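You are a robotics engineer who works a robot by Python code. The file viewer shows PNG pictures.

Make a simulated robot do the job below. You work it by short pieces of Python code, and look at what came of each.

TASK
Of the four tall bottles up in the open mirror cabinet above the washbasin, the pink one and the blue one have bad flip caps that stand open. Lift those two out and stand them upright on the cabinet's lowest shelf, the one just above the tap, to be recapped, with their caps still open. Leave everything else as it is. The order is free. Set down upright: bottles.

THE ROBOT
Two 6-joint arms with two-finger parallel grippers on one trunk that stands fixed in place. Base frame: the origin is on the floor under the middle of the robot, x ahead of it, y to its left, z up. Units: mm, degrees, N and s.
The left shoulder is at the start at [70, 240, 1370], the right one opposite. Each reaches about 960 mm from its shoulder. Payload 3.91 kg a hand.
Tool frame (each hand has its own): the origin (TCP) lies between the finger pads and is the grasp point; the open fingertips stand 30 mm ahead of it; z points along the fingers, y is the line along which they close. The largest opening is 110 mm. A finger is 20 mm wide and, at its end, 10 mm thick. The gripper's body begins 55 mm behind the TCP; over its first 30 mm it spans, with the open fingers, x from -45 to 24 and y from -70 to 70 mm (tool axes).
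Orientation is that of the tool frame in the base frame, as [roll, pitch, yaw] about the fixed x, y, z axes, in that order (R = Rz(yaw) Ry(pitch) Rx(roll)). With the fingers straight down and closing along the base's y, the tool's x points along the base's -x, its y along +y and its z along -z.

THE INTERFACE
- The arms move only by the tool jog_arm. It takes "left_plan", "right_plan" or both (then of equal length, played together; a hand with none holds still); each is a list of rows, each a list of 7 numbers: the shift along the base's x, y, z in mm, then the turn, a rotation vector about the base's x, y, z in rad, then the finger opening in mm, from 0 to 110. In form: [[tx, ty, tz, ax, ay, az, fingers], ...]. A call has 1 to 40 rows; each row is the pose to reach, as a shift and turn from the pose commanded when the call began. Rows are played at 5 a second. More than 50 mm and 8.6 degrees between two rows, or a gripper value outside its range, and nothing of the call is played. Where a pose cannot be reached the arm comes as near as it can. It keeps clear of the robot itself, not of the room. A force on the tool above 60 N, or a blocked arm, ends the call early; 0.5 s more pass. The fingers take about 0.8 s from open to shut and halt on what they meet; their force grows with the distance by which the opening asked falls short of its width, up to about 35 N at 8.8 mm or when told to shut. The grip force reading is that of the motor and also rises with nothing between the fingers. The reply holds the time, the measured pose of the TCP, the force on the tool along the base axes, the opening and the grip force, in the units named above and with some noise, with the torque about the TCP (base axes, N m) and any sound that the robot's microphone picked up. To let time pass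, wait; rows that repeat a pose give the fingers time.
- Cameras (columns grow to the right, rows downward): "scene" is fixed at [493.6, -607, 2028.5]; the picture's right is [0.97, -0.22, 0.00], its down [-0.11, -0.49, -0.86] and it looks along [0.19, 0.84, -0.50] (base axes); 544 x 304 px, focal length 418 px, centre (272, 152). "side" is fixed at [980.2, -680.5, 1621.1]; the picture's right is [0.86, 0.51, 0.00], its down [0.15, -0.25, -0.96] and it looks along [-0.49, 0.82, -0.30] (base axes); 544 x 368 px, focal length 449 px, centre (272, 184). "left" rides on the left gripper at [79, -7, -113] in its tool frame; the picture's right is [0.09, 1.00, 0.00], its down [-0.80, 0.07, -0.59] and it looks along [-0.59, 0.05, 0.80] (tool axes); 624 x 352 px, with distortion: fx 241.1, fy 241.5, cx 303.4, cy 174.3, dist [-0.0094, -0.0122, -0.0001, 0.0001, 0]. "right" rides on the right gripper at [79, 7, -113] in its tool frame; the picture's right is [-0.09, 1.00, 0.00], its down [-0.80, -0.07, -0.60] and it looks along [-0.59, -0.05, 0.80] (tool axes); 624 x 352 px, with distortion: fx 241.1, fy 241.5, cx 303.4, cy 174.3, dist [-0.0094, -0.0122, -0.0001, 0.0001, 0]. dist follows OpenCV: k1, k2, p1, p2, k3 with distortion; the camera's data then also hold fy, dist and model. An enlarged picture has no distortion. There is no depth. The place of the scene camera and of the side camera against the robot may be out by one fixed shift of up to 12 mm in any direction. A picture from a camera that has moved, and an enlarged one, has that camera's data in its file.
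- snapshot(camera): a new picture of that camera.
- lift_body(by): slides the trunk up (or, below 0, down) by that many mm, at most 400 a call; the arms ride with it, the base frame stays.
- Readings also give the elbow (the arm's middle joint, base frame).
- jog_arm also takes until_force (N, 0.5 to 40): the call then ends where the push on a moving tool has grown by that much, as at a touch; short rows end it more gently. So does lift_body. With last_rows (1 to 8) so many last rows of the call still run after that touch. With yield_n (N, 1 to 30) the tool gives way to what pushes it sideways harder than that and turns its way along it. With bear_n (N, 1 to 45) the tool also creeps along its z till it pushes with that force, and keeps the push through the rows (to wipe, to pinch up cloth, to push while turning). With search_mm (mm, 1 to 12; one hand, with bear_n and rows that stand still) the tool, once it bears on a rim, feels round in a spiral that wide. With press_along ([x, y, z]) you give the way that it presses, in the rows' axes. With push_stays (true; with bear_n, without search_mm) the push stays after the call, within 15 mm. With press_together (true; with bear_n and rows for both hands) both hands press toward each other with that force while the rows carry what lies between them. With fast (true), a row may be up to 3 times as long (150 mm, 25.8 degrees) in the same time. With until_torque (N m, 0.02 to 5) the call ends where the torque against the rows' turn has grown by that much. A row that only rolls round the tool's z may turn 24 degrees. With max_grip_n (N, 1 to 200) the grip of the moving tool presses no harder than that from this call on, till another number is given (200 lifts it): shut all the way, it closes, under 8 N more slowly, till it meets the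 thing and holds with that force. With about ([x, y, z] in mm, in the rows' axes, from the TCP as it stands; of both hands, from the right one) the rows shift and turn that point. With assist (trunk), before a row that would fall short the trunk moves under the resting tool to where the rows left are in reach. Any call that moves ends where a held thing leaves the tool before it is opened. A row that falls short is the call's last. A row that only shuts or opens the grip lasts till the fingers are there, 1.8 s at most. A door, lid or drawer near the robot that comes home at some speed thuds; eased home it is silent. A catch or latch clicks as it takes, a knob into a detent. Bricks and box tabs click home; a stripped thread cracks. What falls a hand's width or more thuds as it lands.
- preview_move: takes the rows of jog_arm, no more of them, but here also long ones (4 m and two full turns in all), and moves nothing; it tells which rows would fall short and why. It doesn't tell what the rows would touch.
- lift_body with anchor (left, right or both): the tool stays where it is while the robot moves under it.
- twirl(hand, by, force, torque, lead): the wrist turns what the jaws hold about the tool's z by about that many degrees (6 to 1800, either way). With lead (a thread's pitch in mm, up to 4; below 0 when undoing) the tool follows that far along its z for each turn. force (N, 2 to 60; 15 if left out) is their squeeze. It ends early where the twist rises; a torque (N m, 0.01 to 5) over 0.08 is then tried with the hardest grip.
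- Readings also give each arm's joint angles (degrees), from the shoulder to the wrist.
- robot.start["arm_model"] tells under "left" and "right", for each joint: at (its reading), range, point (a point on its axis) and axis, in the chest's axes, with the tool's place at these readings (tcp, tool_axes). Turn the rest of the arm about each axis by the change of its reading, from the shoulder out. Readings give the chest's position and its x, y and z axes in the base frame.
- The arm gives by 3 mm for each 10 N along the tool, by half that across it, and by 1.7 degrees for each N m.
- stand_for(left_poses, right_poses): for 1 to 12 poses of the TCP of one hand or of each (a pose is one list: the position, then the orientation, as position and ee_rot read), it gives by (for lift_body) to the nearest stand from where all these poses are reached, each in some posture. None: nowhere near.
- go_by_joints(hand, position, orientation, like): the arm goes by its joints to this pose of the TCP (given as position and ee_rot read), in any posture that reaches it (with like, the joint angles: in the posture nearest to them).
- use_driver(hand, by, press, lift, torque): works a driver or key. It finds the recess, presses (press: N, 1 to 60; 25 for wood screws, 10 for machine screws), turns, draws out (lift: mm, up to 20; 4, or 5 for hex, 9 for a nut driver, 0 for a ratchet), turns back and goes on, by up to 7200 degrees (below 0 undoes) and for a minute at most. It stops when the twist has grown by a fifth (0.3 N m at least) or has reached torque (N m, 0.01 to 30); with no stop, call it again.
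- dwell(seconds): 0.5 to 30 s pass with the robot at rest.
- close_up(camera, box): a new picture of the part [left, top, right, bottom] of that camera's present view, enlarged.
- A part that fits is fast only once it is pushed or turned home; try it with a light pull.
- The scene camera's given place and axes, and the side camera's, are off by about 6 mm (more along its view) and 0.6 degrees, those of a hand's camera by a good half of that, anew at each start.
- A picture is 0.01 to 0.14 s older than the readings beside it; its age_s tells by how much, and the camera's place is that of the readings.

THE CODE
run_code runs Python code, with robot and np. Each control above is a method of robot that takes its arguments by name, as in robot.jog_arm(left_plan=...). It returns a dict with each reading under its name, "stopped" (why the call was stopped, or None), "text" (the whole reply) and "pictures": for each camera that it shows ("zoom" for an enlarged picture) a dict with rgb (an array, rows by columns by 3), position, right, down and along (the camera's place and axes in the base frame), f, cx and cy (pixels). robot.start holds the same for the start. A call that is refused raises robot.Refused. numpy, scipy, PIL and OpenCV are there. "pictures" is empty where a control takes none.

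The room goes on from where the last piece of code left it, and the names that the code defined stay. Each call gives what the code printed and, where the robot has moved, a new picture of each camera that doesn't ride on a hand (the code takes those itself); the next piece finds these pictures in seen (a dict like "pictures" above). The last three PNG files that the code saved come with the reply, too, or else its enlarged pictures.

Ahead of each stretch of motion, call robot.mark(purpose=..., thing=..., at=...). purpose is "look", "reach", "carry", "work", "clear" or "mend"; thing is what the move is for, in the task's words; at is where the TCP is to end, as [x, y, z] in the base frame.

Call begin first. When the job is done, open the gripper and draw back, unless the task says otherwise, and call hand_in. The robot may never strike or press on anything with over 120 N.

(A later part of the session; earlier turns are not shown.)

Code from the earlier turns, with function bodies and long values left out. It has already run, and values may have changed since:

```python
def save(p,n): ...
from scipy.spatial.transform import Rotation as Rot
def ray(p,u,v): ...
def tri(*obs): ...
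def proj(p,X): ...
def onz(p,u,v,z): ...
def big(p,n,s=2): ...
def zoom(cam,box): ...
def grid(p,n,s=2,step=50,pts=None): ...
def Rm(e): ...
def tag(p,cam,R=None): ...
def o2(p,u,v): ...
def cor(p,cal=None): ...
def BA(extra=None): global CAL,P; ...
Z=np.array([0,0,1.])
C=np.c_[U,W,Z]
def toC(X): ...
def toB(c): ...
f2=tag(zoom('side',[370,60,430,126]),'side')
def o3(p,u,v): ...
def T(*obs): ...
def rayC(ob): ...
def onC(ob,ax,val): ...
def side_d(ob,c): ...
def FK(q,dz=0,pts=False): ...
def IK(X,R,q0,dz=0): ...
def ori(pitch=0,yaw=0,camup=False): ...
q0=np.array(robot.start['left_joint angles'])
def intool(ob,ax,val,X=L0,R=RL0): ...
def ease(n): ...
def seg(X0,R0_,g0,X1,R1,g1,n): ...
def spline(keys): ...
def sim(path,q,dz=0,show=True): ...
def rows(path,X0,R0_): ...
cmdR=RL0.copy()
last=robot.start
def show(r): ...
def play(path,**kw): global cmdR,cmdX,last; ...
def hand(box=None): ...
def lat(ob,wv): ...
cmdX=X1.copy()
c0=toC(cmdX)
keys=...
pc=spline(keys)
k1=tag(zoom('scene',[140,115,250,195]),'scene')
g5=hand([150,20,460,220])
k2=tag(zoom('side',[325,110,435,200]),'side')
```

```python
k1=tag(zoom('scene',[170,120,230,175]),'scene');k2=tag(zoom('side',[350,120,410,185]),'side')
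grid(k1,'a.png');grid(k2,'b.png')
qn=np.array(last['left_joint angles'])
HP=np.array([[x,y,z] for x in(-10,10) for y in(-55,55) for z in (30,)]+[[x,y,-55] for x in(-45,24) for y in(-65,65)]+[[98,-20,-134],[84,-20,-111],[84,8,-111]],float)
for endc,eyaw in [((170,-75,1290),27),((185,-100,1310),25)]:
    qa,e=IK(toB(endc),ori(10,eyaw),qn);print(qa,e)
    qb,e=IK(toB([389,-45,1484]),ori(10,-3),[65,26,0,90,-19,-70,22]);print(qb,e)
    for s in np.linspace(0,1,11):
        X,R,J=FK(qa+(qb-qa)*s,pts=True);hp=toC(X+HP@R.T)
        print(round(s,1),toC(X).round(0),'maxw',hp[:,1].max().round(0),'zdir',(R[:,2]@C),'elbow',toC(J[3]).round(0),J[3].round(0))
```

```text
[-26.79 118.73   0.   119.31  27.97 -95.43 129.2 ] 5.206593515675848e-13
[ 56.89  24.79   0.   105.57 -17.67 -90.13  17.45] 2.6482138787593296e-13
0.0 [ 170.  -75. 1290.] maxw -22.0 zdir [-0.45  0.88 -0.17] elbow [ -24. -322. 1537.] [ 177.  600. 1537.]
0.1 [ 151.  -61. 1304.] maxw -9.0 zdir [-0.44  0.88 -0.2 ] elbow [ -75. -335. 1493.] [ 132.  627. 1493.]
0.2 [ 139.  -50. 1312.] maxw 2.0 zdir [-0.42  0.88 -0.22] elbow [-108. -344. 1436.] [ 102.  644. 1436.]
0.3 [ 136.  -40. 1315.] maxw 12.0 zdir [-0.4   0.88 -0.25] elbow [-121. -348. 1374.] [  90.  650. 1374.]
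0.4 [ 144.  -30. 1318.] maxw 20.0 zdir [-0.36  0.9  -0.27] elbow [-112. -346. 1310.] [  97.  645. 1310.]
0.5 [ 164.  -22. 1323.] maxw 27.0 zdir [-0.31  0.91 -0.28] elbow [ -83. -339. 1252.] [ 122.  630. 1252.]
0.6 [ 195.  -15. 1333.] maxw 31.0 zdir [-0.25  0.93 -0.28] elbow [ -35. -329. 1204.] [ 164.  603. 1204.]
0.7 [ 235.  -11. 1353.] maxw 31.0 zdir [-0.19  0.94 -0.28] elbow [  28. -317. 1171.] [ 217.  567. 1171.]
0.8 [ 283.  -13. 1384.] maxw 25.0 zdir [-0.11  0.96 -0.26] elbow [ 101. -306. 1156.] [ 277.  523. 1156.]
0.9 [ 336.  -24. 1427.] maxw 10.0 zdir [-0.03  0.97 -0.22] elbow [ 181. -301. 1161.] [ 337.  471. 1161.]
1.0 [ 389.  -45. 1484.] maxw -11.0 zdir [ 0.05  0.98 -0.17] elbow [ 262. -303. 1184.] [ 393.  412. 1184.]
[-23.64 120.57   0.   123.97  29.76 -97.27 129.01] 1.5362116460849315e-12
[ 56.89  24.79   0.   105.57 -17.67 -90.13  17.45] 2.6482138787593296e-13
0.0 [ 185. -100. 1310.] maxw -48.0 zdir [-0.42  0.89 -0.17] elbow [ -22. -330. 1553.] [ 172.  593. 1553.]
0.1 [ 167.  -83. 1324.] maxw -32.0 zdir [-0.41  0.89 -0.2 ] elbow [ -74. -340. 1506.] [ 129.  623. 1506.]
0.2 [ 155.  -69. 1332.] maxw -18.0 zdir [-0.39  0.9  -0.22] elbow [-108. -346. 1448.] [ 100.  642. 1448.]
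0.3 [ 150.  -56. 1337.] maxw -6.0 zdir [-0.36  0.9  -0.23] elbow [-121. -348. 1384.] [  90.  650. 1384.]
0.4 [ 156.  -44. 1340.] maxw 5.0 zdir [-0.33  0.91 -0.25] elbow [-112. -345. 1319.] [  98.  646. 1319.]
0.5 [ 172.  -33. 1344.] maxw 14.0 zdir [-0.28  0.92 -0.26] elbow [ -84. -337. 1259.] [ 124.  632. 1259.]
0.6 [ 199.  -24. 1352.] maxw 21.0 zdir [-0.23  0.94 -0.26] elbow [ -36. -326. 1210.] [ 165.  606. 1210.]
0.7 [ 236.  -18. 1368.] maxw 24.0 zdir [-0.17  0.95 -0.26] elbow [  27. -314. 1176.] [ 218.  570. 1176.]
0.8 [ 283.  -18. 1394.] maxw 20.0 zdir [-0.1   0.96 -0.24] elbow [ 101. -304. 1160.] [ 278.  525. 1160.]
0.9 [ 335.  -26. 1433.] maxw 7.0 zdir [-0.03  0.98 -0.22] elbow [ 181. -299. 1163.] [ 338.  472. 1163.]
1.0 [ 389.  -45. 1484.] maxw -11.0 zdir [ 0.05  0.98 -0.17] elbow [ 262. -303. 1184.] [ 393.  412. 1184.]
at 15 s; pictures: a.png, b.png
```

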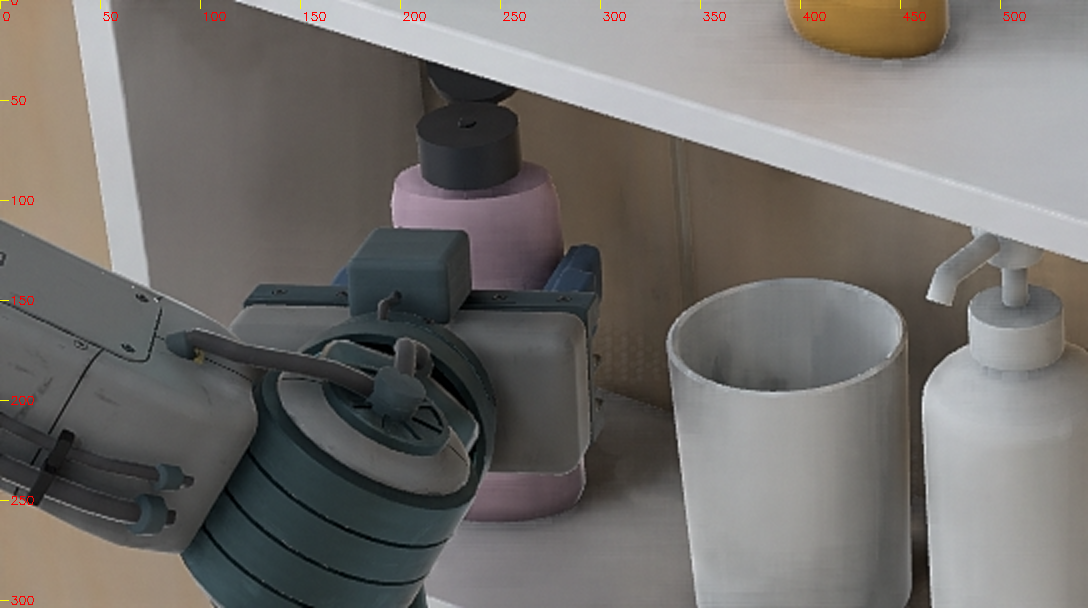

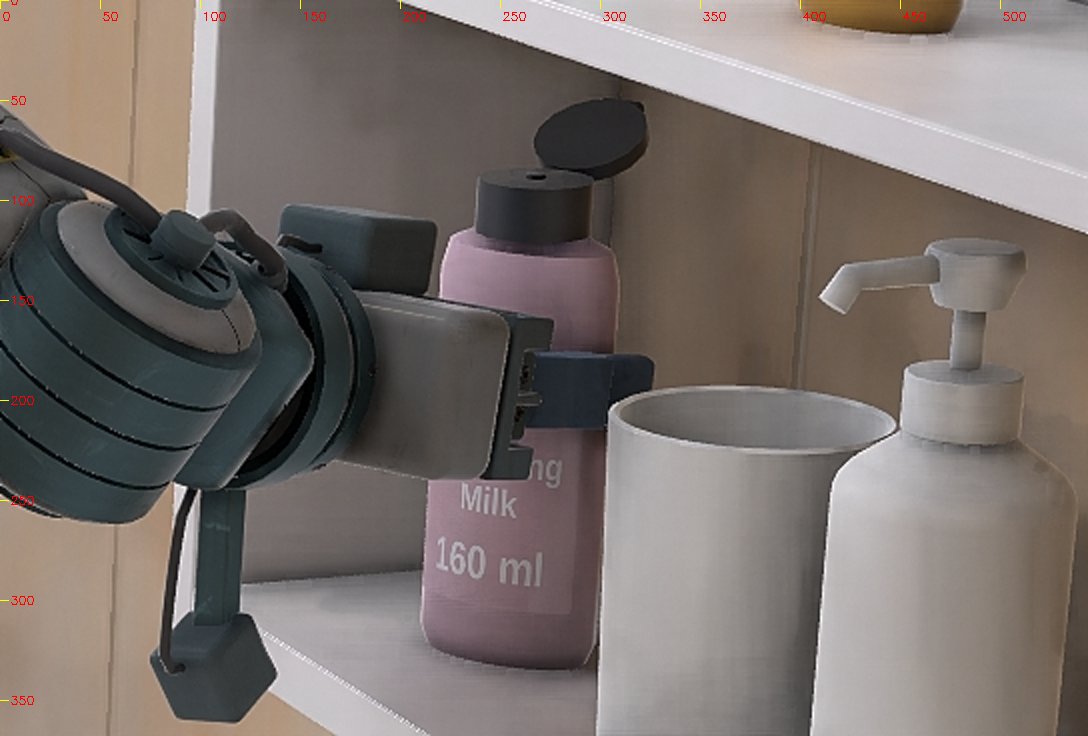

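```python
print('nozzle',T(o2(k1,467,121),o2(k2,536,174)),'was',toC(P['pinknoz']))
print('mid shelf top',onC(o3(f2,30,858),1,1.5),onC(o3(f2,300,848),0,-3),onC(o2(k2,330,576),0,-3))
for endc,eyaw,bc,byaw in [((185,-100,1300),27,(330,-130,1420),5),((190,-110,1310),25,(370,-130,1460),0),((190,-110,1310),25,(384,-120,1480),-3),((190,-110,1310),25,(300,-120,1400),8),((200,-120,1330),25,(384,-135,1480),-3)]:
    qa,e=IK(toB(endc),ori(10,eyaw),qn)
    qb,e2_=IK(toB(bc),ori(10,byaw),[65,26,0,90,-19,-70,22]);print(qa,e,qb,e2_)
    print([ (toC(X).round(0).tolist(),toC(X+HP@R.T)[:,1].max().round(0).item()) for X,R in [FK(qa+(qb-qa)*s) for s in np.linspace(0,1,7)]])
```

```text
nozzle (array([  92.36,   61.33, 1324.66]), [0.2, 0.2]) was [ 181.84   67.65 1543.2 ]
mid shelf top [   4.11    1.5  1396.16] [  -3.     66.28 1394.77] [  -3.     48.16 1176.11]
[-26.94 123.56   0.   123.06  32.51 -97.41 133.4 ] 2.48753838563573e-13 [  43.5    27.56    0.    124.58  -24.8  -101.65   21.63] 3.278701153685091e-13
[([185.0, -100.0, 1300.0], -47.0), ([163.0, -90.0, 1310.0], -39.0), ([161.0, -86.0, 1313.0], -36.0), ([182.0, -85.0, 1318.0], -38.0), ([221.0, -89.0, 1335.0], -45.0), ([273.0, -103.0, 1368.0], -62.0), ([330.0, -130.0, 1420.0], -94.0)]
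[-24.36 122.61   0.   125.39  31.4  -97.97 131.38] 3.172607348174257e-13 [  51.29   20.63    0.    120.81  -25.54 -100.43   14.31] 3.516933874649778e-13
[([190.0, -110.0, 1310.0], -58.0), ([167.0, -95.0, 1322.0], -45.0), ([167.0, -85.0, 1326.0], -37.0), ([191.0, -80.0, 1333.0], -34.0), ([238.0, -82.0, 1353.0], -39.0), ([302.0, -96.0, 1394.0], -58.0), ([370.0, -130.0, 1460.0], -99.0)]
[-24.36 122.61   0.   125.39  31.4  -97.97 131.38] 3.172607348174257e-13 [ 54.67  20.25   0.   117.83 -22.59 -99.4   13.09] 4.6722100060598695e-11
[([190.0, -110.0, 1310.0], -58.0), ([166.0, -93.0, 1325.0], -42.0), ([164.0, -80.0, 1330.0], -31.0), ([189.0, -72.0, 1337.0], -26.0), ([241.0, -71.0, 1359.0], -29.0), ([310.0, -84.0, 1405.0], -48.0), ([384.0, -120.0, 1480.0], -86.0)]
[-24.36 122.61   0.   125.39  31.4  -97.97 131.38] 3.172607348174257e-13 [  38.61   34.8     0.    125.17  -21.55 -102.05   28.88] 6.642227289002623e-12
[([190.0, -110.0, 1310.0], -58.0), ([171.0, -100.0, 1320.0], -50.0), ([168.0, -94.0, 1324.0], -46.0), ([181.0, -92.0, 1329.0], -45.0), ([210.0, -94.0, 1340.0], -49.0), ([251.0, -102.0, 1363.0], -60.0), ([300.0, -120.0, 1400.0], -81.0)]
[-22.65 126.67   0.   126.66  35.68 -97.52 132.6 ] 1.711661673671591e-13 [  54.59   18.67    0.    119.96  -24.26 -101.     11.56] 3.9355397871785873e-13
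[([200.0, -120.0, 1330.0], -68.0), ([174.0, -101.0, 1343.0], -51.0), ([170.0, -89.0, 1346.0], -41.0), ([193.0, -81.0, 1350.0], -36.0), ([242.0, -81.0, 1369.0], -40.0), ([310.0, -96.0, 1411.0], -60.0), ([384.0, -135.0, 1480.0], -101.0)]
at 15 s; pictures: none, as the robot has not moved
```

```python
play([(cmdX-Z*1.3,cmdR,0)])
robot.mark(purpose='clear',thing='pink bottle',at=toB([190,-110,1310]).tolist())
play([(cmdX,cmdR,78)])
g5=hand([150,20,460,220]);k2=tag(zoom('side',[350,120,410,185]),'side')
grid(g5,'a.png');grid(k2,'c.png')
```

```text
stopped None t 16.0 C [ 102.86   43.2  1267.7 ] pitch 9.9 yaw 28.9 roll 0.0
 F [-0.1, 0.9, 1.7] T [0.08, 0.04, -0.04] grip 55.6 6.0 q [-30.2, 112.3, 0.0, 98.4, 22.1, -79.0, 122.1] chest [2.5, 0.3, 1370.1]
["left joints allow a turn about the tool's z of: [290.0, -50.0]"]
stopped None t 17.6 C [ 103.21   43.41 1267.3 ] pitch 9.9 yaw 28.9 roll 0.1
 F [0.0, 0.6, -0.8] T [-0.03, 0.02, 0.03] grip 77.6 0.0 q [-30.2, 112.4, 0.0, 98.4, 22.2, -79.0, 122.1] chest [2.9, 0.7, 1370.0]
["left joints allow a turn about the tool's z of: [290.0, -50.0]"]
at 18 s; pictures: scene, side, a.png, c.png
```

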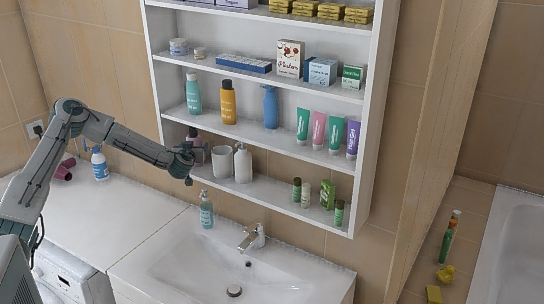

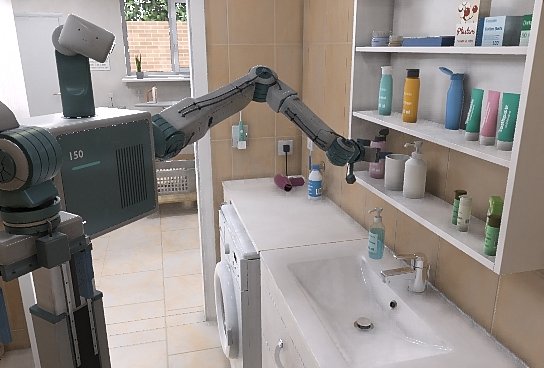

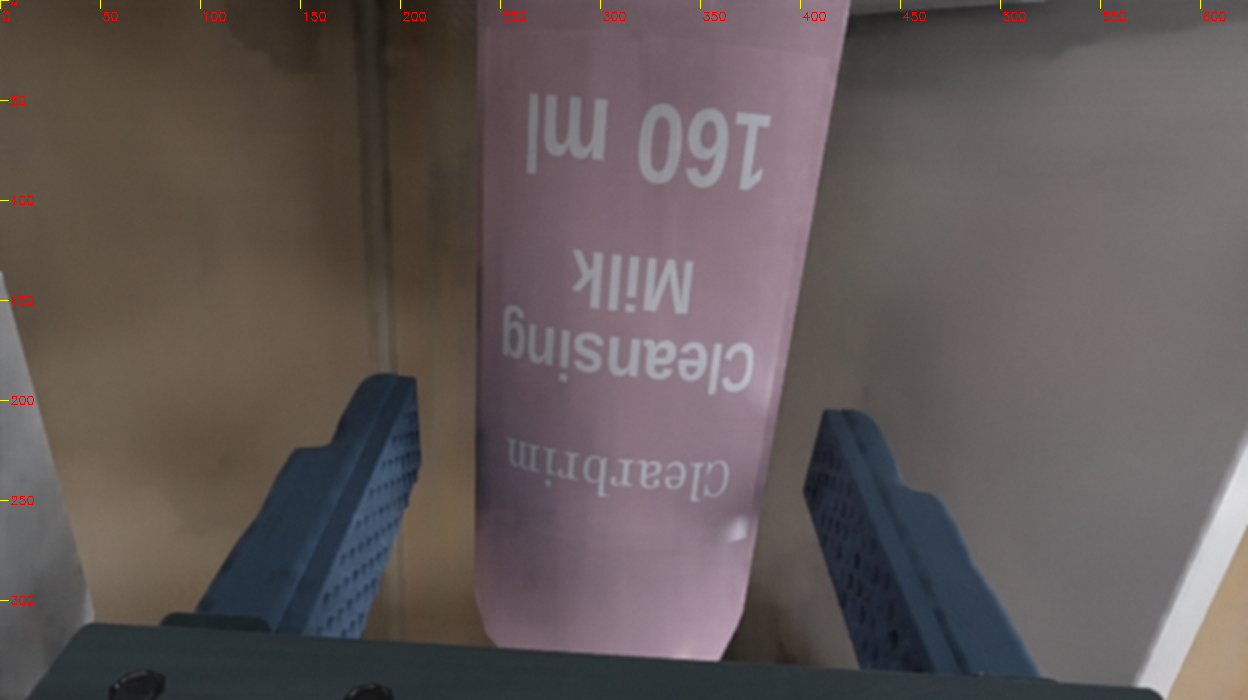

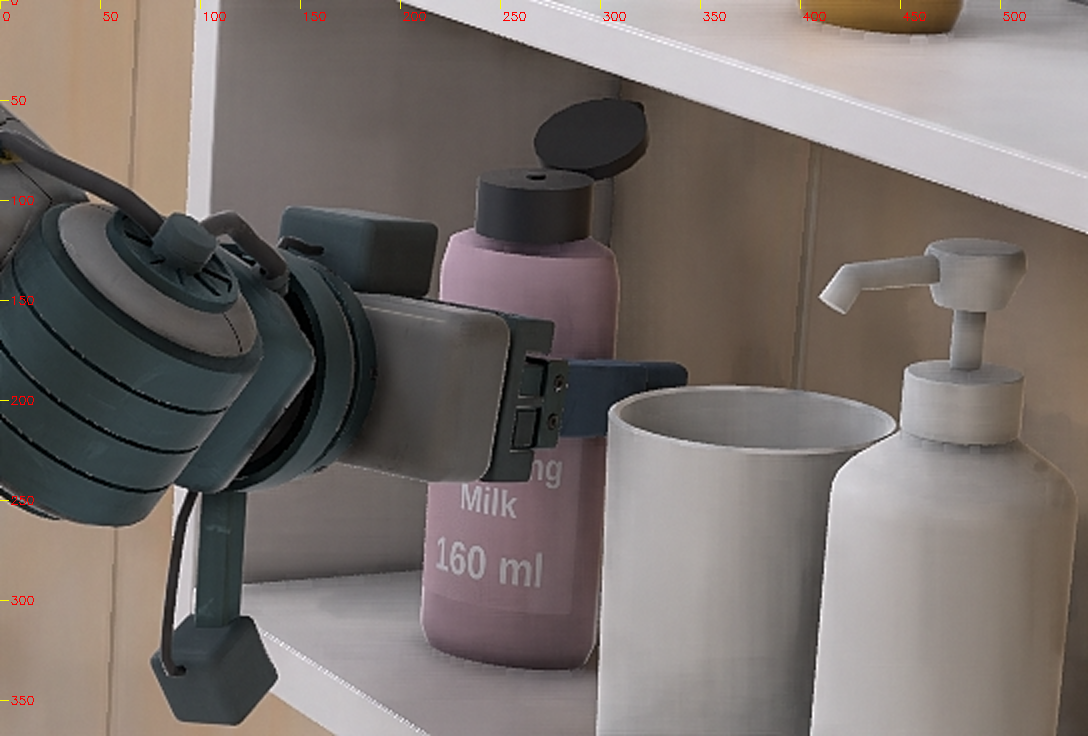

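```python
c0=toC(cmdX)
play(spline([(0,*c0,9.95,29,78),(4,140,-23,1281,10,29,78),(8,190,-110,1310,10,25,78)]))
assert not last['stopped']
qa=np.array(last['left_joint angles'])
Xb=toB([310,-117,1410]);Rb=ori(10,6)
qb,e=IK(Xb,Rb,[40,33,0,124,-21,-101,27]);print(qb,e)
mw=max(toC(X+HP@R.T)[:,1].max() for X,R in [FK(qa+(qb-qa)*s) for s in np.linspace(0,1,21)]);print(mw)
assert mw<-30
preB=toB([389.5,5,1483])
robot.mark(purpose='reach',thing='blue bottle',at=preB.tolist())
last=robot.go_by_joints(hand='left',position=Xb.tolist(),orientation=Rot.from_matrix(Rb).as_euler('xyz',degrees=True).tolist(),like=qb.tolist())
show(last);cmdX=np.array(last['left_position']);cmdR=Rm(last['left_ee_rot'])
```

```text
stopped None t 19.8 C [ 190.75 -111.15 1311.8 ] pitch 10.2 yaw 25.0 roll 0.0
 F [0.5, 0.1, -0.1] T [0.03, -0.01, 0.0] grip 77.6 0.1 q [-23.1, 122.0, 0.0, 126.2, 31.5, -98.7, 130.5] chest [2.9, 0.5, 1370.0]
["left joints allow a turn about the tool's z of: [300.0, -40.0]"]
[  40.64   33.66    0.    124.26  -20.43 -101.28   27.09] 4.976435488520326e-13
-45.3486497633174
stopped None t 22.0 C [ 310.52 -118.78 1411.1 ] pitch 10.0 yaw 6.4 roll 0.2
 F [0.2, 0.7, 0.0] T [-0.02, -0.04, -0.03] grip 77.6 0.1 q [-17.8, 146.4, 0.0, 124.7, 40.7, -74.3, 133.7] chest [2.6, 0.3, 1366.8]
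at 22 s; pictures: scene, side
```

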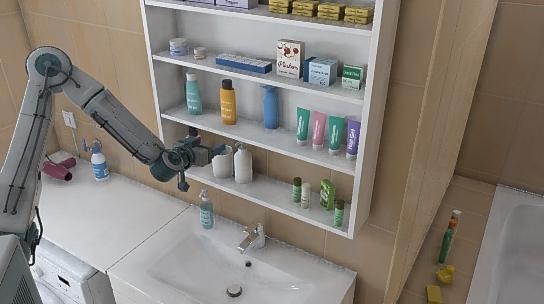

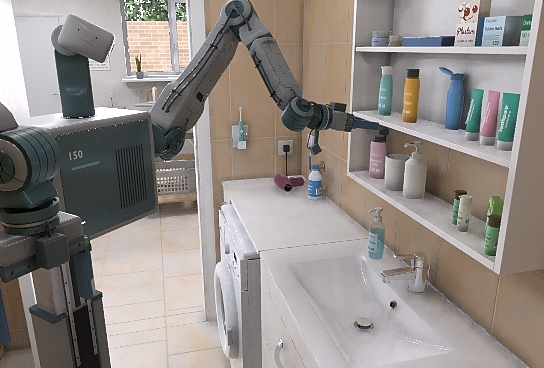

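```python
print(last['text'])
def eul(R):return Rot.from_matrix(R).as_euler('xyz',degrees=True).tolist()
for c,p_,y in [((389.5,5,1483),10,-3),((394,95,1478),10,-3),((425,60,1258),10,-3),((384,-120,1480),10,-3),((410,-70,1350),10,-3),((389,95,1478),10,-18)]:
    print(c,y,robot.preview_move(left_plan=rows([(toB(c),ori(p_,y),78)],cmdX,cmdR))['text'])
    r=robot.stand_for(left_poses=[toB(c).tolist()+eul(ori(p_,y))]);print('   ',r['text'])
```

```text
clock: 22.0
left_position: [557.1, 508.2, 1411.1]
left_ee_rot: [178.6, 80.0, -129.9]
left_ft_force: [0.2, 0.7, 0.0]
left_torque: [-0.02, -0.04, -0.03]
left_grip_width: 77.6
left_finger_force: 0.1
left_joint angles: [-17.8, 146.4, 0.0, 124.7, 40.7, -74.3, 133.7]
left_elbow: [191.0, 467.5, 1689.5]
right_position: [450.8, -378.1, 1294.4]
right_ee_rot: [-179.9, -0.1, -180.0]
right_ft_force: [0.0, 0.8, -0.2]
right_torque: [0.0, 0.0, 0.02]
right_grip_width: 110.0
right_finger_force: 0.1
right_joint angles: [-13.4, 145.5, 0.0, 120.5, -43.9, 52.6, -158.8]
right_elbow: [165.9, -473.5, 1696.2]
trunk travel left (down, up): [-865.0, 75.0]
chest position: [2.6, 0.3, 1366.8]
chest axes: [[1.0, -0.0001, -0.0023], [0.0001, 1.0, 0.0002], [0.0023, -0.0002, 1.0]]
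(389.5, 5, 1483) -3 left hand would fall short: row 1 (row 1: joint 2 at its end (1 is at the shoulder); short by 134.0 mm and 7.0 degrees; another posture of the arm reaches the last pose; with assist the robot looks for a place from which the rows are in reach)
    by: 0.0
(394, 95, 1478) -3 left hand would fall short: row 1 (row 1: joint 2 at its end (1 is at the shoulder); short by 156.0 mm and 6.0 degrees; another posture of the arm reaches the last pose; with assist the robot looks for a place from which the rows are in reach)
    by: 0.0
(425, 60, 1258) -3 left hand would fall short: row 1 (row 1: joint 2 at its end (1 is at the shoulder); short by 218.0 mm and 7.0 degrees; another posture of the arm reaches the last pose; with assist the robot looks for a place from which the rows are in reach)
    by: 0.0
(384, -120, 1480) -3 left hand would fall short: row 1 (row 1: joint 2 at its end (1 is at the shoulder); short by 95.0 mm and 8.0 degrees; another posture of the arm reaches the last pose; with assist the robot looks for a place from which the rows are in reach)
    by: 0.0
(410, -70, 1350) -3 left hand would fall short: row 1 (row 1: joint 2 at its end (1 is at the shoulder); short by 117.0 mm and 8.0 degrees; another posture of the arm reaches the last pose; with assist the robot looks for a place from which the rows are in reach)
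    by: 0.0
(389, 95, 1478) -18 every row is in reach
    by: 0.0
at 22 s; pictures: scene, side
```

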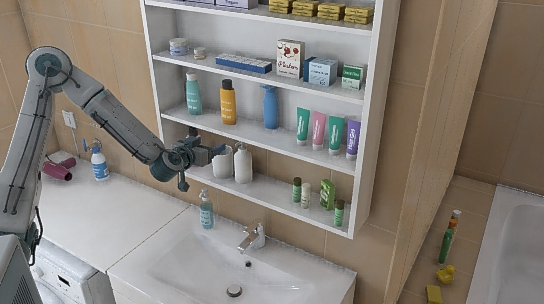

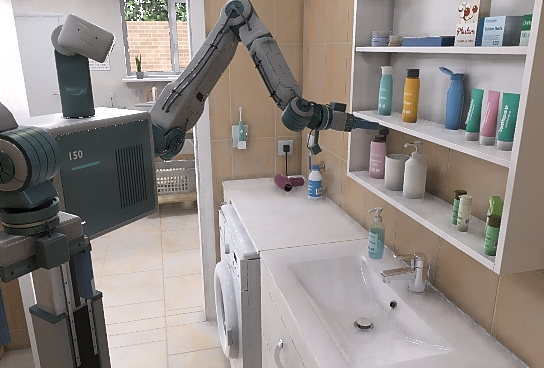

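```python
qa=np.array(last['left_joint angles'])
for j5,j6 in [(-101,27),(-95,15),(-90,15),(-85,15),(-108,15),(-101,60),(-101,-160)]:
    qt=qa.copy();qt[1]=135;qt[3]=105;qt[5]=j5;qt[6]=j6
    qm=qt.copy();qm[5]=-60
    path=[(*FK(qa+(qm-qa)*s),78) for s in np.linspace(.1,1,10)]+[(*FK(qm+(qt-qm)*s),78) for s in np.linspace(.2,1,5)]
    print(j5,j6,robot.preview_move(left_plan=rows(path,cmdX,cmdR))['text'])
```

```text
-101 27 every row is in reach
-95 15 every row is in reach
-90 15 every row is in reach
-85 15 every row is in reach
-108 15 every row is in reach
-101 60 every row is in reach
-101 -160 left hand would fall short: row 7, 8, 9, 10, 11, 12, 13, 14, 15 (row 7: joint 6 at its end (1 is at the shoulder); short by 4.0 mm and 118.0 degrees; another posture of the arm reaches the last pose; with assist the robot looks for a place from which the rows are in reach)
at 22 s; pictures: scene, side
```

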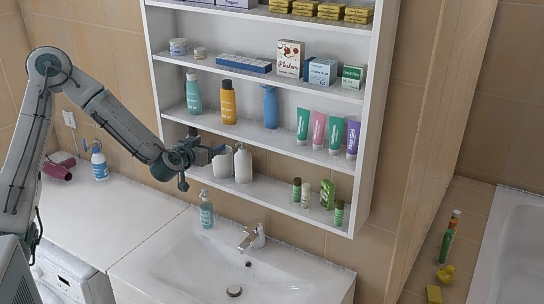

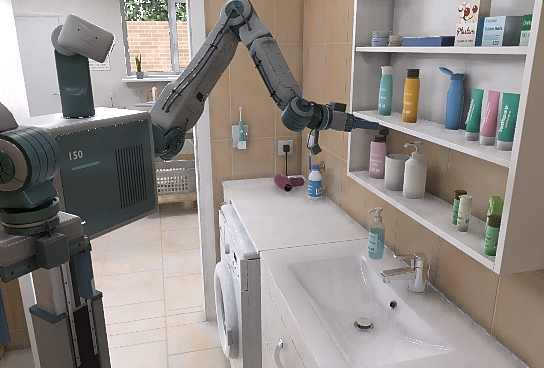

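```python
def evalj(qa,qb):
    F=[FK(qa+(qb-qa)*s) for s in np.linspace(0,1,41)]
    A,B=F[0][0],F[-1][0];d=B-A
    dev=max(np.linalg.norm(X-A-d*np.clip((X-A)@d/(d@d),0,1)) for X,R in F)
    sink=min(A[2],B[2])-min(X[2] for X,R in F)
    mw=max(toC(X+HP@R.T)[:,1].max() for X,R in F)
    return 'dev %.0f sink %.0f maxw %.0f'%(dev,sink,mw),[toC(X).round(0).tolist() for X,R in F[::8]]
for bc,p_,y in [((384,-120,1480),10,-3),((370,-130,1450),10,-3),((350,-125,1430),10,0),((386,-80,1484),10,-3),((384,-150,1480),10,-3)]:
    qb,e=IK(toB(bc),ori(p_,y),[55,22,0,118,-21,-100,15]);print(bc,qb.round(0),round(e,1))
    print('  ',*evalj(qa,qb))
    for s4 in (180,-180):
        qf=qb.copy();qf[4]+=s4;qf[5]*=-1;qf[6]-=180
        if abs(qf[4])<164 and abs(qf[6])<172:print('   flip',qf.round(0),*evalj(qa,qf))
```

```text
(384, -120, 1480) [ 55.  20.   0. 118. -23. -99.  13.] 0.0
   dev 130 sink 0 maxw -23 [[308.0, -120.0, 1413.0], [237.0, -87.0, 1449.0], [196.0, -68.0, 1447.0], [210.0, -60.0, 1432.0], [279.0, -72.0, 1435.0], [384.0, -120.0, 1480.0]]
   flip [  55.   20.    0.  118.  157.   99. -167.] dev 180 sink 65 maxw -58 [[308.0, -120.0, 1413.0], [340.0, -155.0, 1349.0], [403.0, -211.0, 1465.0], [320.0, -194.0, 1606.0], [252.0, -115.0, 1573.0], [384.0, -120.0, 1480.0]]
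(370, -130, 1450) [  49.   23.    0.  122.  -20. -100.   16.] 0.0
   dev 115 sink 0 maxw -37 [[308.0, -120.0, 1413.0], [241.0, -92.0, 1439.0], [205.0, -77.0, 1433.0], [217.0, -74.0, 1417.0], [278.0, -87.0, 1416.0], [370.0, -130.0, 1450.0]]
   flip [  49.   23.    0.  122.  160.  100. -164.] dev 177 sink 75 maxw -73 [[308.0, -120.0, 1413.0], [342.0, -163.0, 1338.0], [409.0, -225.0, 1447.0], [333.0, -209.0, 1588.0], [258.0, -129.0, 1557.0], [370.0, -130.0, 1450.0]]
(350, -125, 1430) [  45.   27.    0.  123.  -21. -100.   20.] 0.0
   dev 113 sink 6 maxw -40 [[308.0, -120.0, 1413.0], [243.0, -93.0, 1436.0], [208.0, -80.0, 1430.0], [215.0, -76.0, 1413.0], [266.0, -88.0, 1407.0], [350.0, -125.0, 1430.0]]
   flip [  45.   27.    0.  123.  159.  100. -160.] dev 178 sink 79 maxw -71 [[308.0, -120.0, 1413.0], [342.0, -165.0, 1334.0], [411.0, -228.0, 1436.0], [339.0, -211.0, 1577.0], [256.0, -131.0, 1548.0], [350.0, -125.0, 1430.0]]
(386, -80, 1484) [ 56.  23.   0. 111. -19. -95.  16.] 0.0
   dev 149 sink 0 maxw 2 [[308.0, -120.0, 1413.0], [235.0, -81.0, 1456.0], [188.0, -55.0, 1457.0], [197.0, -39.0, 1439.0], [269.0, -40.0, 1438.0], [386.0, -80.0, 1484.0]]
   flip [  56.   23.    0.  111.  161.   95. -164.] dev 185 sink 58 maxw -21 [[308.0, -120.0, 1413.0], [335.0, -145.0, 1357.0], [394.0, -188.0, 1471.0], [314.0, -164.0, 1609.0], [248.0, -81.0, 1577.0], [386.0, -80.0, 1484.0]]
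(384, -150, 1480) [  55.   17.    0.  122.  -26. -102.   10.] 0.0
   dev 119 sink 0 maxw -37 [[308.0, -120.0, 1413.0], [237.0, -91.0, 1444.0], [202.0, -77.0, 1441.0], [218.0, -75.0, 1428.0], [287.0, -94.0, 1434.0], [384.0, -150.0, 1480.0]]
   flip [  55.   17.    0.  122.  154.  102. -170.] dev 178 sink 69 maxw -83 [[308.0, -120.0, 1413.0], [344.0, -162.0, 1345.0], [408.0, -226.0, 1463.0], [321.0, -216.0, 1605.0], [252.0, -140.0, 1571.0], [384.0, -150.0, 1480.0]]
at 22 s; pictures: none, as the robot has not moved
```

```python
Xb=toB([370,-130,1450]);Rb=ori(10,-3)
qb,e=IK(Xb,Rb,[55,22,0,118,-21,-100,15])
robot.mark(purpose='reach',thing='blue bottle',at=preB.tolist())
try:
    last=robot.go_by_joints(hand='left',position=Xb.tolist(),orientation=eul(Rb),like=[float(v) for v in qb])
    show(last);cmdX=np.array(last['left_position']);cmdR=Rm(last['left_ee_rot'])
except robot.Refused as ex:print('refused',ex)
```

```text
refused it found no way there; nothing moved
at 22 s; pictures: scene, side
```

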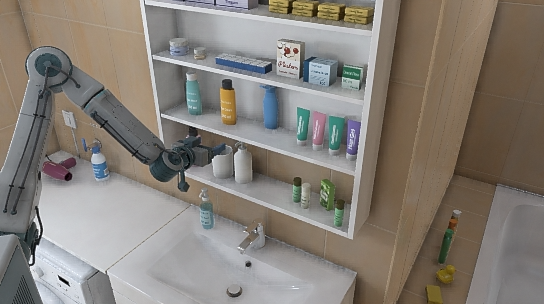

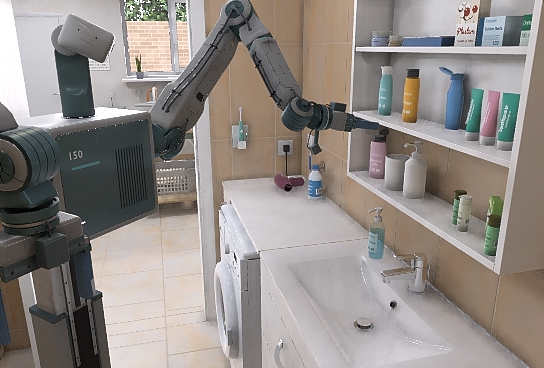

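```python
def camdist(q,dz=0):
    X,R,J=FK(q,dz,pts=True);c=X+R@np.array([82,-7,-130]);d=J[4]-J[5];d/=np.linalg.norm(d);v=c-J[5]
    return round(float(np.linalg.norm(v-d*max(0,v@d))))
print('start',camdist(q0))
for bc,p_,y in [((370,-130,1450),10,-3),((370,-130,1450),3,-3),((370,-130,1450),-5,-3),((370,-130,1420),0,-3),((370,-130,1400),0,-3),((370,-130,1420),-8,-3)]:
    qb,e=IK(toB(bc),ori(p_,y),[55,22,0,118,-21,-100,15]);print(bc,p_,qb.round(0),round(e,1),camdist(qb))
    print('  ',*evalj(qa,qb))
for p_ in (10,4,0):
  for bc in [(394,94,1478),(388,-60,1490),(410,-65,1380),(420,-60,1275),(425,50,1258)]:
    qb,e=IK(toB(bc),ori(p_,-3),[55,22,0,118,-21,-100,15]);print(bc,p_,qb.round(0),round(e,1),camdist(qb))
```

```text
start 77
(370, -130, 1450) 10 [  49.   23.    0.  122.  -20. -100.   16.] 0.0 55
   dev 115 sink 0 maxw -37 [[308.0, -120.0, 1413.0], [241.0, -92.0, 1439.0], [205.0, -77.0, 1433.0], [217.0, -74.0, 1417.0], [278.0, -87.0, 1416.0], [370.0, -130.0, 1450.0]]
(370, -130, 1450) 3 [ 45.  24.   0. 124. -23. -92.  18.] 0.0 66
   dev 100 sink 1 maxw -43 [[308.0, -120.0, 1413.0], [248.0, -93.0, 1432.0], [219.0, -79.0, 1426.0], [233.0, -76.0, 1414.0], [289.0, -90.0, 1417.0], [370.0, -130.0, 1450.0]]
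(370, -130, 1450) -5 [ 41.  24.   0. 124. -26. -82.  21.] 0.0 78
   dev 85 sink 3 maxw -44 [[308.0, -120.0, 1413.0], [256.0, -93.0, 1425.0], [234.0, -79.0, 1418.0], [250.0, -78.0, 1410.0], [300.0, -92.0, 1417.0], [370.0, -130.0, 1450.0]]
(370, -130, 1420) 0 [ 39.  24.   0. 125. -25. -86.  22.] 0.0 75
   dev 88 sink 21 maxw -46 [[308.0, -120.0, 1413.0], [254.0, -93.0, 1421.0], [231.0, -80.0, 1409.0], [246.0, -79.0, 1395.0], [297.0, -93.0, 1394.0], [370.0, -130.0, 1420.0]]
(370, -130, 1400) 0 [ 36.  24.   0. 125. -26. -84.  25.] 0.0 78
   dev 86 sink 22 maxw -45 [[308.0, -120.0, 1413.0], [256.0, -93.0, 1416.0], [234.0, -80.0, 1401.0], [250.0, -80.0, 1383.0], [299.0, -94.0, 1379.0], [370.0, -130.0, 1400.0]]
(370, -130, 1420) -8 [ 35.  25.   0. 125. -29. -76.  26.] 0.0 86
   dev 76 sink 23 maxw -42 [[308.0, -120.0, 1413.0], [262.0, -93.0, 1415.0], [245.0, -80.0, 1403.0], [261.0, -79.0, 1391.0], [307.0, -95.0, 1394.0], [370.0, -130.0, 1420.0]]
(394, 94, 1478) 10 [ 64.  28.   0.  79. -15. -70.  20.] 0.0 89
(388, -60, 1490) 10 [ 57.  24.   0. 108. -18. -92.  16.] 0.0 64
(410, -65, 1380) 10 [ 43.  22.   0. 111. -23. -84.  24.] 0.0 78
(420, -60, 1275) 10 [ 31.  20.   0. 109. -27. -74.  33.] 0.0 91
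(425, 50, 1258) 10 [ 39.  24.   0.  88. -24. -61.  37.] 0.0 99
(394, 94, 1478) 4 [ 62.  28.   0.  80. -17. -64.  23.] 0.0 94
(388, -60, 1490) 4 [ 54.  24.   0. 109. -20. -86.  18.] 0.0 73
(410, -65, 1380) 4 [ 40.  22.   0. 111. -26. -78.  26.] 0.0 85
(420, -60, 1275) 4 [ 29.  20.   0. 108. -32. -67.  36.] 0.0 96
(425, 50, 1258) 4 [ 37.  24.   0.  88. -30. -55.  42.] 0.0 101
(394, 94, 1478) 0 [ 60.  29.   0.  81. -19. -60.  24.] 0.0 97
(388, -60, 1490) 0 [ 52.  25.   0. 110. -22. -82.  19.] 0.0 78
(410, -65, 1380) 0 [ 38.  22.   0. 112. -28. -73.  28.] 0.0 89
(420, -60, 1275) 0 [ 28.  19.   0. 108. -36. -63.  38.] 0.0 98
(425, 50, 1258) 0 [ 36.  24.   0.  87. -35. -51.  45.] 0.0 102
at 22 s; pictures: none, as the robot has not moved
```

```python
def tryj(bc,p_,y,camup=False,seed=[55,22,0,118,-21,-100,15]):
    global last,cmdX,cmdR
    Xb=toB(bc);Rb=ori(p_,y,camup);qb,e=IK(Xb,Rb,seed)
    try:
        last=robot.go_by_joints(hand='left',position=Xb.tolist(),orientation=eul(Rb),like=[float(v) for v in qb])
        show(last);cmdX=np.array(last['left_position']);cmdR=Rm(last['left_ee_rot']);return True
    except robot.Refused as ex:print(bc,p_,'refused',ex);return False
tryj((370,-130,1410),0.5,-3)
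```

```text
(370, -130, 1410) 0.5 refused it found no way there; nothing moved
at 22 s; pictures: scene, side
```

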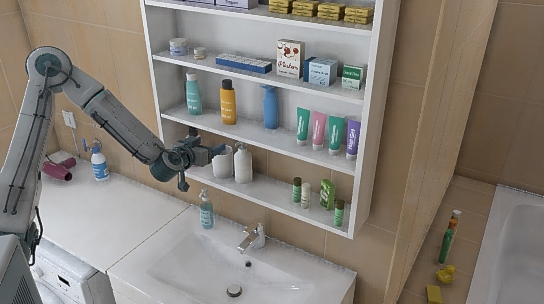

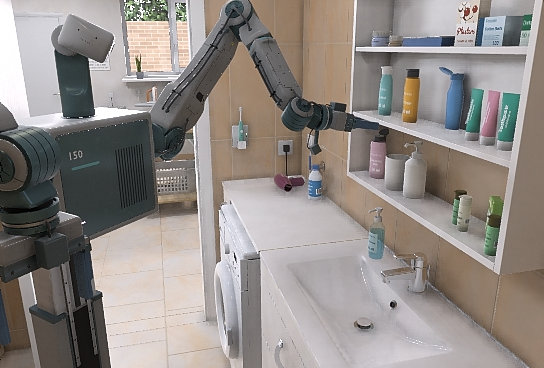

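```python
cands=[((370,-130,1410),.5,-3),((370,-160,1410),3,-3),((380,-170,1410),3,-12),((380,-200,1410),3,-12),((400,-200,1410),3,-20),((400,-240,1410),3,-20)]
for bc,p_,y in cands:
    qb,e=IK(toB(bc),ori(p_,y),[55,22,0,118,-21,-100,15]);qu,eu=IK(toB(bc),ori(p_,y),qa);print(bc,p_,y,qb.round(0),round(e,1),camdist(qb),'up err',round(eu))
    print('  ',*evalj(qa,qb))
    off=cmdX-FK(qa)[0]
    for n in (12,17,24):
        path=[(FK(qa+(qb-qa)*s)[0]+off,FK(qa+(qb-qa)*s)[1],78) for s in np.arange(1,n+1)/n]
        print('    ',n,robot.preview_move(left_plan=rows(path,cmdX,cmdR))['text'][:150])
```

```text
(370, -130, 1410) 0.5 -3 [ 38.  24.   0. 125. -25. -86.  23.] 0.0 76 up err 25
   dev 88 sink 25 maxw -46 [[308.0, -120.0, 1413.0], [255.0, -93.0, 1419.0], [232.0, -80.0, 1406.0], [247.0, -79.0, 1389.0], [297.0, -94.0, 1387.0], [370.0, -130.0, 1410.0]]
     12 every row is in reach
     17 every row is in reach
     24 every row is in reach
(370, -160, 1410) 3 -3 [ 39.  21.   0. 129. -27. -91.  19.] 0.0 67 up err 33
   dev 83 sink 28 maxw -58 [[308.0, -120.0, 1413.0], [253.0, -97.0, 1415.0], [232.0, -89.0, 1400.0], [251.0, -95.0, 1384.0], [301.0, -116.0, 1385.0], [370.0, -160.0, 1410.0]]
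     12 every row is in reach
     17 every row is in reach
     24 every row is in reach
(380, -170, 1410) 3 -12 [ 37.  25.   0. 132. -15. -91.  21.] 0.0 69 up err 19
   dev 78 sink 36 maxw -66 [[308.0, -120.0, 1413.0], [254.0, -102.0, 1409.0], [237.0, -98.0, 1390.0], [260.0, -106.0, 1375.0], [312.0, -128.0, 1379.0], [380.0, -170.0, 1410.0]]
     12 every row is in reach
     17 every row is in reach
     24 every row is in reach
(380, -200, 1410) 3 -12 [ 37.  20.   0. 136. -19. -94.  17.] 0.0 63 up err 27
   dev 75 sink 41 maxw -73 [[308.0, -120.0, 1413.0], [254.0, -106.0, 1404.0], [241.0, -108.0, 1383.0], [267.0, -122.0, 1369.0], [319.0, -152.0, 1377.0], [380.0, -200.0, 1410.0]]
     12 every row is in reach
     17 every row is in reach
     24 every row is in reach
(400, -200, 1410) 3 -20 [ 37.  23.   0. 135.  -9. -91.  19.] 0.0 68 up err 21
   dev 76 sink 50 maxw -74 [[308.0, -120.0, 1413.0], [254.0, -107.0, 1401.0], [243.0, -109.0, 1376.0], [274.0, -123.0, 1361.0], [333.0, -152.0, 1371.0], [400.0, -200.0, 1410.0]]
     12 every row is in reach
     17 every row is in reach
     24 every row is in reach
(400, -240, 1410) 3 -20 [ 37.  15.   0. 141. -15. -95.  12.] 0.0 58 up err 34
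   dev 77 sink 58 maxw -78 [[308.0, -120.0, 1413.0], [253.0, -112.0, 1393.0], [248.0, -121.0, 1365.0], [284.0, -144.0, 1352.0], [342.0, -183.0, 1368.0], [400.0, -240.0, 1410.0]]
     12 every row is in reach
     17 every row is in reach
     24 every row is in reach
at 22 s; pictures: scene, side
```

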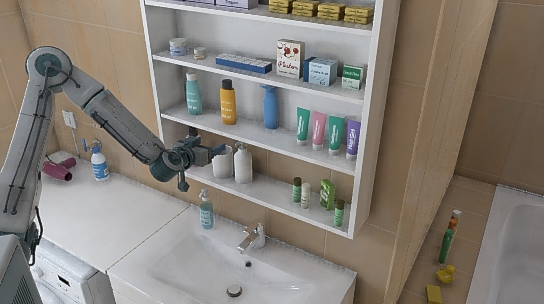

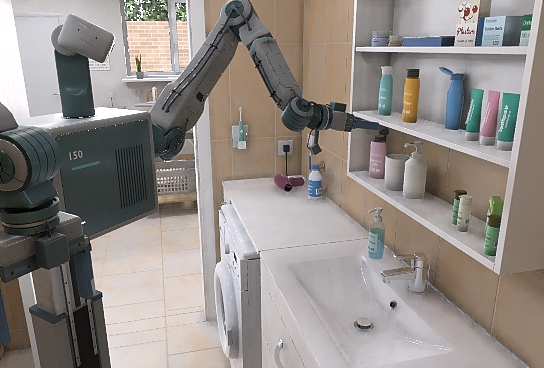

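```python
qb,e=IK(toB((370,-130,1450)),ori(3,-3),[55,22,0,118,-21,-100,15])
off=cmdX-FK(qa)[0];print(off)
path=[(FK(qa+(qb-qa)*s)[0]+off,FK(qa+(qb-qa)*s)[1],78) for s in ease(14)*.86]
tail=seg(path[-1][0],path[-1][1],78,toB([389.5,5,1483]),ori(5,-3),78,8)
t=robot.preview_move(left_plan=rows(path+tail,cmdX,cmdR))['text'];print(t)
if t.startswith('every'):
    robot.mark(purpose='reach',thing='blue bottle',at=preB.tolist())
    play(path)
```

```text
[ 2.48 -0.61 -1.9 ]
every row is in reach
stopped None t 25.4 C [ 312.69  -96.02 1420.5 ] pitch 2.1 yaw -0.6 roll -1.2
 F [-0.5, 0.4, 0.0] T [-0.01, 0.02, 0.0] grip 77.6 0.1 q [36.4, 41.2, 0.0, 123.9, -13.5, -89.3, 35.1] chest [4.2, 0.1, 1368.8]
["left joints allow a turn about the tool's z of: [200.0, -130.0]"]
at 25 s; pictures: scene, side
```

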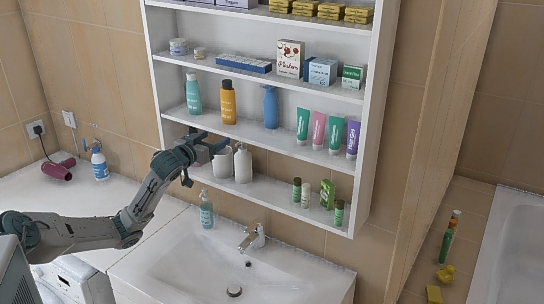

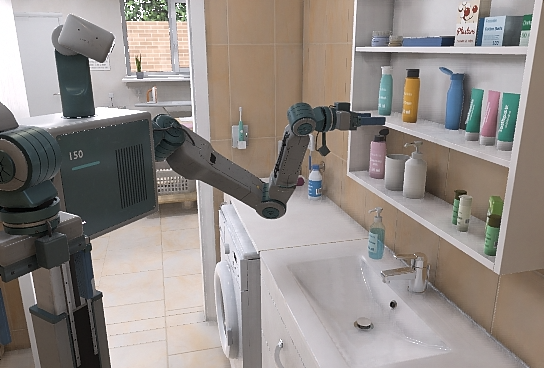

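```python
preB=toB([391,25,1481])
p=seg(cmdX,cmdR,78,preB,ori(5,-3),78,9)
s=ease(9);c0=toC(cmdX);c1_=toC(preB)
# rise and shift sideways a little ahead of going in
p=[(toB([c0[0]+(c1_[0]-c0[0])*(1-(1-k)**1.5),c0[1]+(c1_[1]-c0[1])*k**1.3,c0[2]+(c1_[2]-c0[2])*(1-(1-k)**1.5)]),R,g) for (X,R,g),k in zip(p,s)]
q=np.array(last['left_joint angles'])
for X,R,g in p:
    q,e=IK(X,R,q);print(toC(X).round(0),q.round(0),camdist(q))
t=robot.preview_move(left_plan=rows(p,cmdX,cmdR))['text'];print(t)
assert t.startswith('every')
robot.mark(purpose='reach',thing='blue bottle',at=preB.tolist())
play(p)
X2=np.array(last['left_position']);R2=Rm(last['left_ee_rot'])
m1=hand([150,0,460,215]);m2=tag(zoom('side',[385,60,485,150]),'side');m3=tag(zoom('scene',[215,78,305,150]),'scene')
grid(m1,'a.png');grid(m2,'b.png');grid(m3,'c.png')
```

```text
[ 317.  -96. 1424.] [ 38.  39.   0. 123. -15. -89.  33.] 79
[ 328.  -89. 1432.] [ 40.  36.   0. 121. -16. -88.  30.] 78
[ 341.  -76. 1443.] [ 44.  33.   0. 117. -17. -87.  27.] 77
[ 356.  -58. 1454.] [ 47.  31.   0. 113. -18. -85.  25.] 78
[ 370.  -37. 1465.] [ 50.  29.   0. 108. -18. -83.  23.] 79
[ 381.  -14. 1473.] [ 53.  28.   0. 103. -18. -80.  22.] 81
[ 388.    5. 1478.] [ 56.  28.   0.  99. -18. -78.  21.] 83
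[ 391.   20. 1481.] [ 57.  28.   0.  96. -17. -76.  21.] 84
[ 391.   25. 1481.] [ 57.  28.   0.  94. -17. -75.  21.] 85
every row is in reach
stopped None t 27.6 C [ 390.97   26.77 1480.4 ] pitch 5.2 yaw -3.6 roll -0.3
 F [-0.2, -0.5, -0.1] T [-0.01, -0.02, 0.0] grip 77.6 0.0 q [57.0, 28.3, 0.0, 95.2, -15.8, -75.5, 21.4] chest [4.3, 0.5, 1369.1]
["left joints allow a turn about the tool's z of: [190.0, -150.0]"]
at 28 s; pictures: scene, side, a.png, b.png, c.png
```

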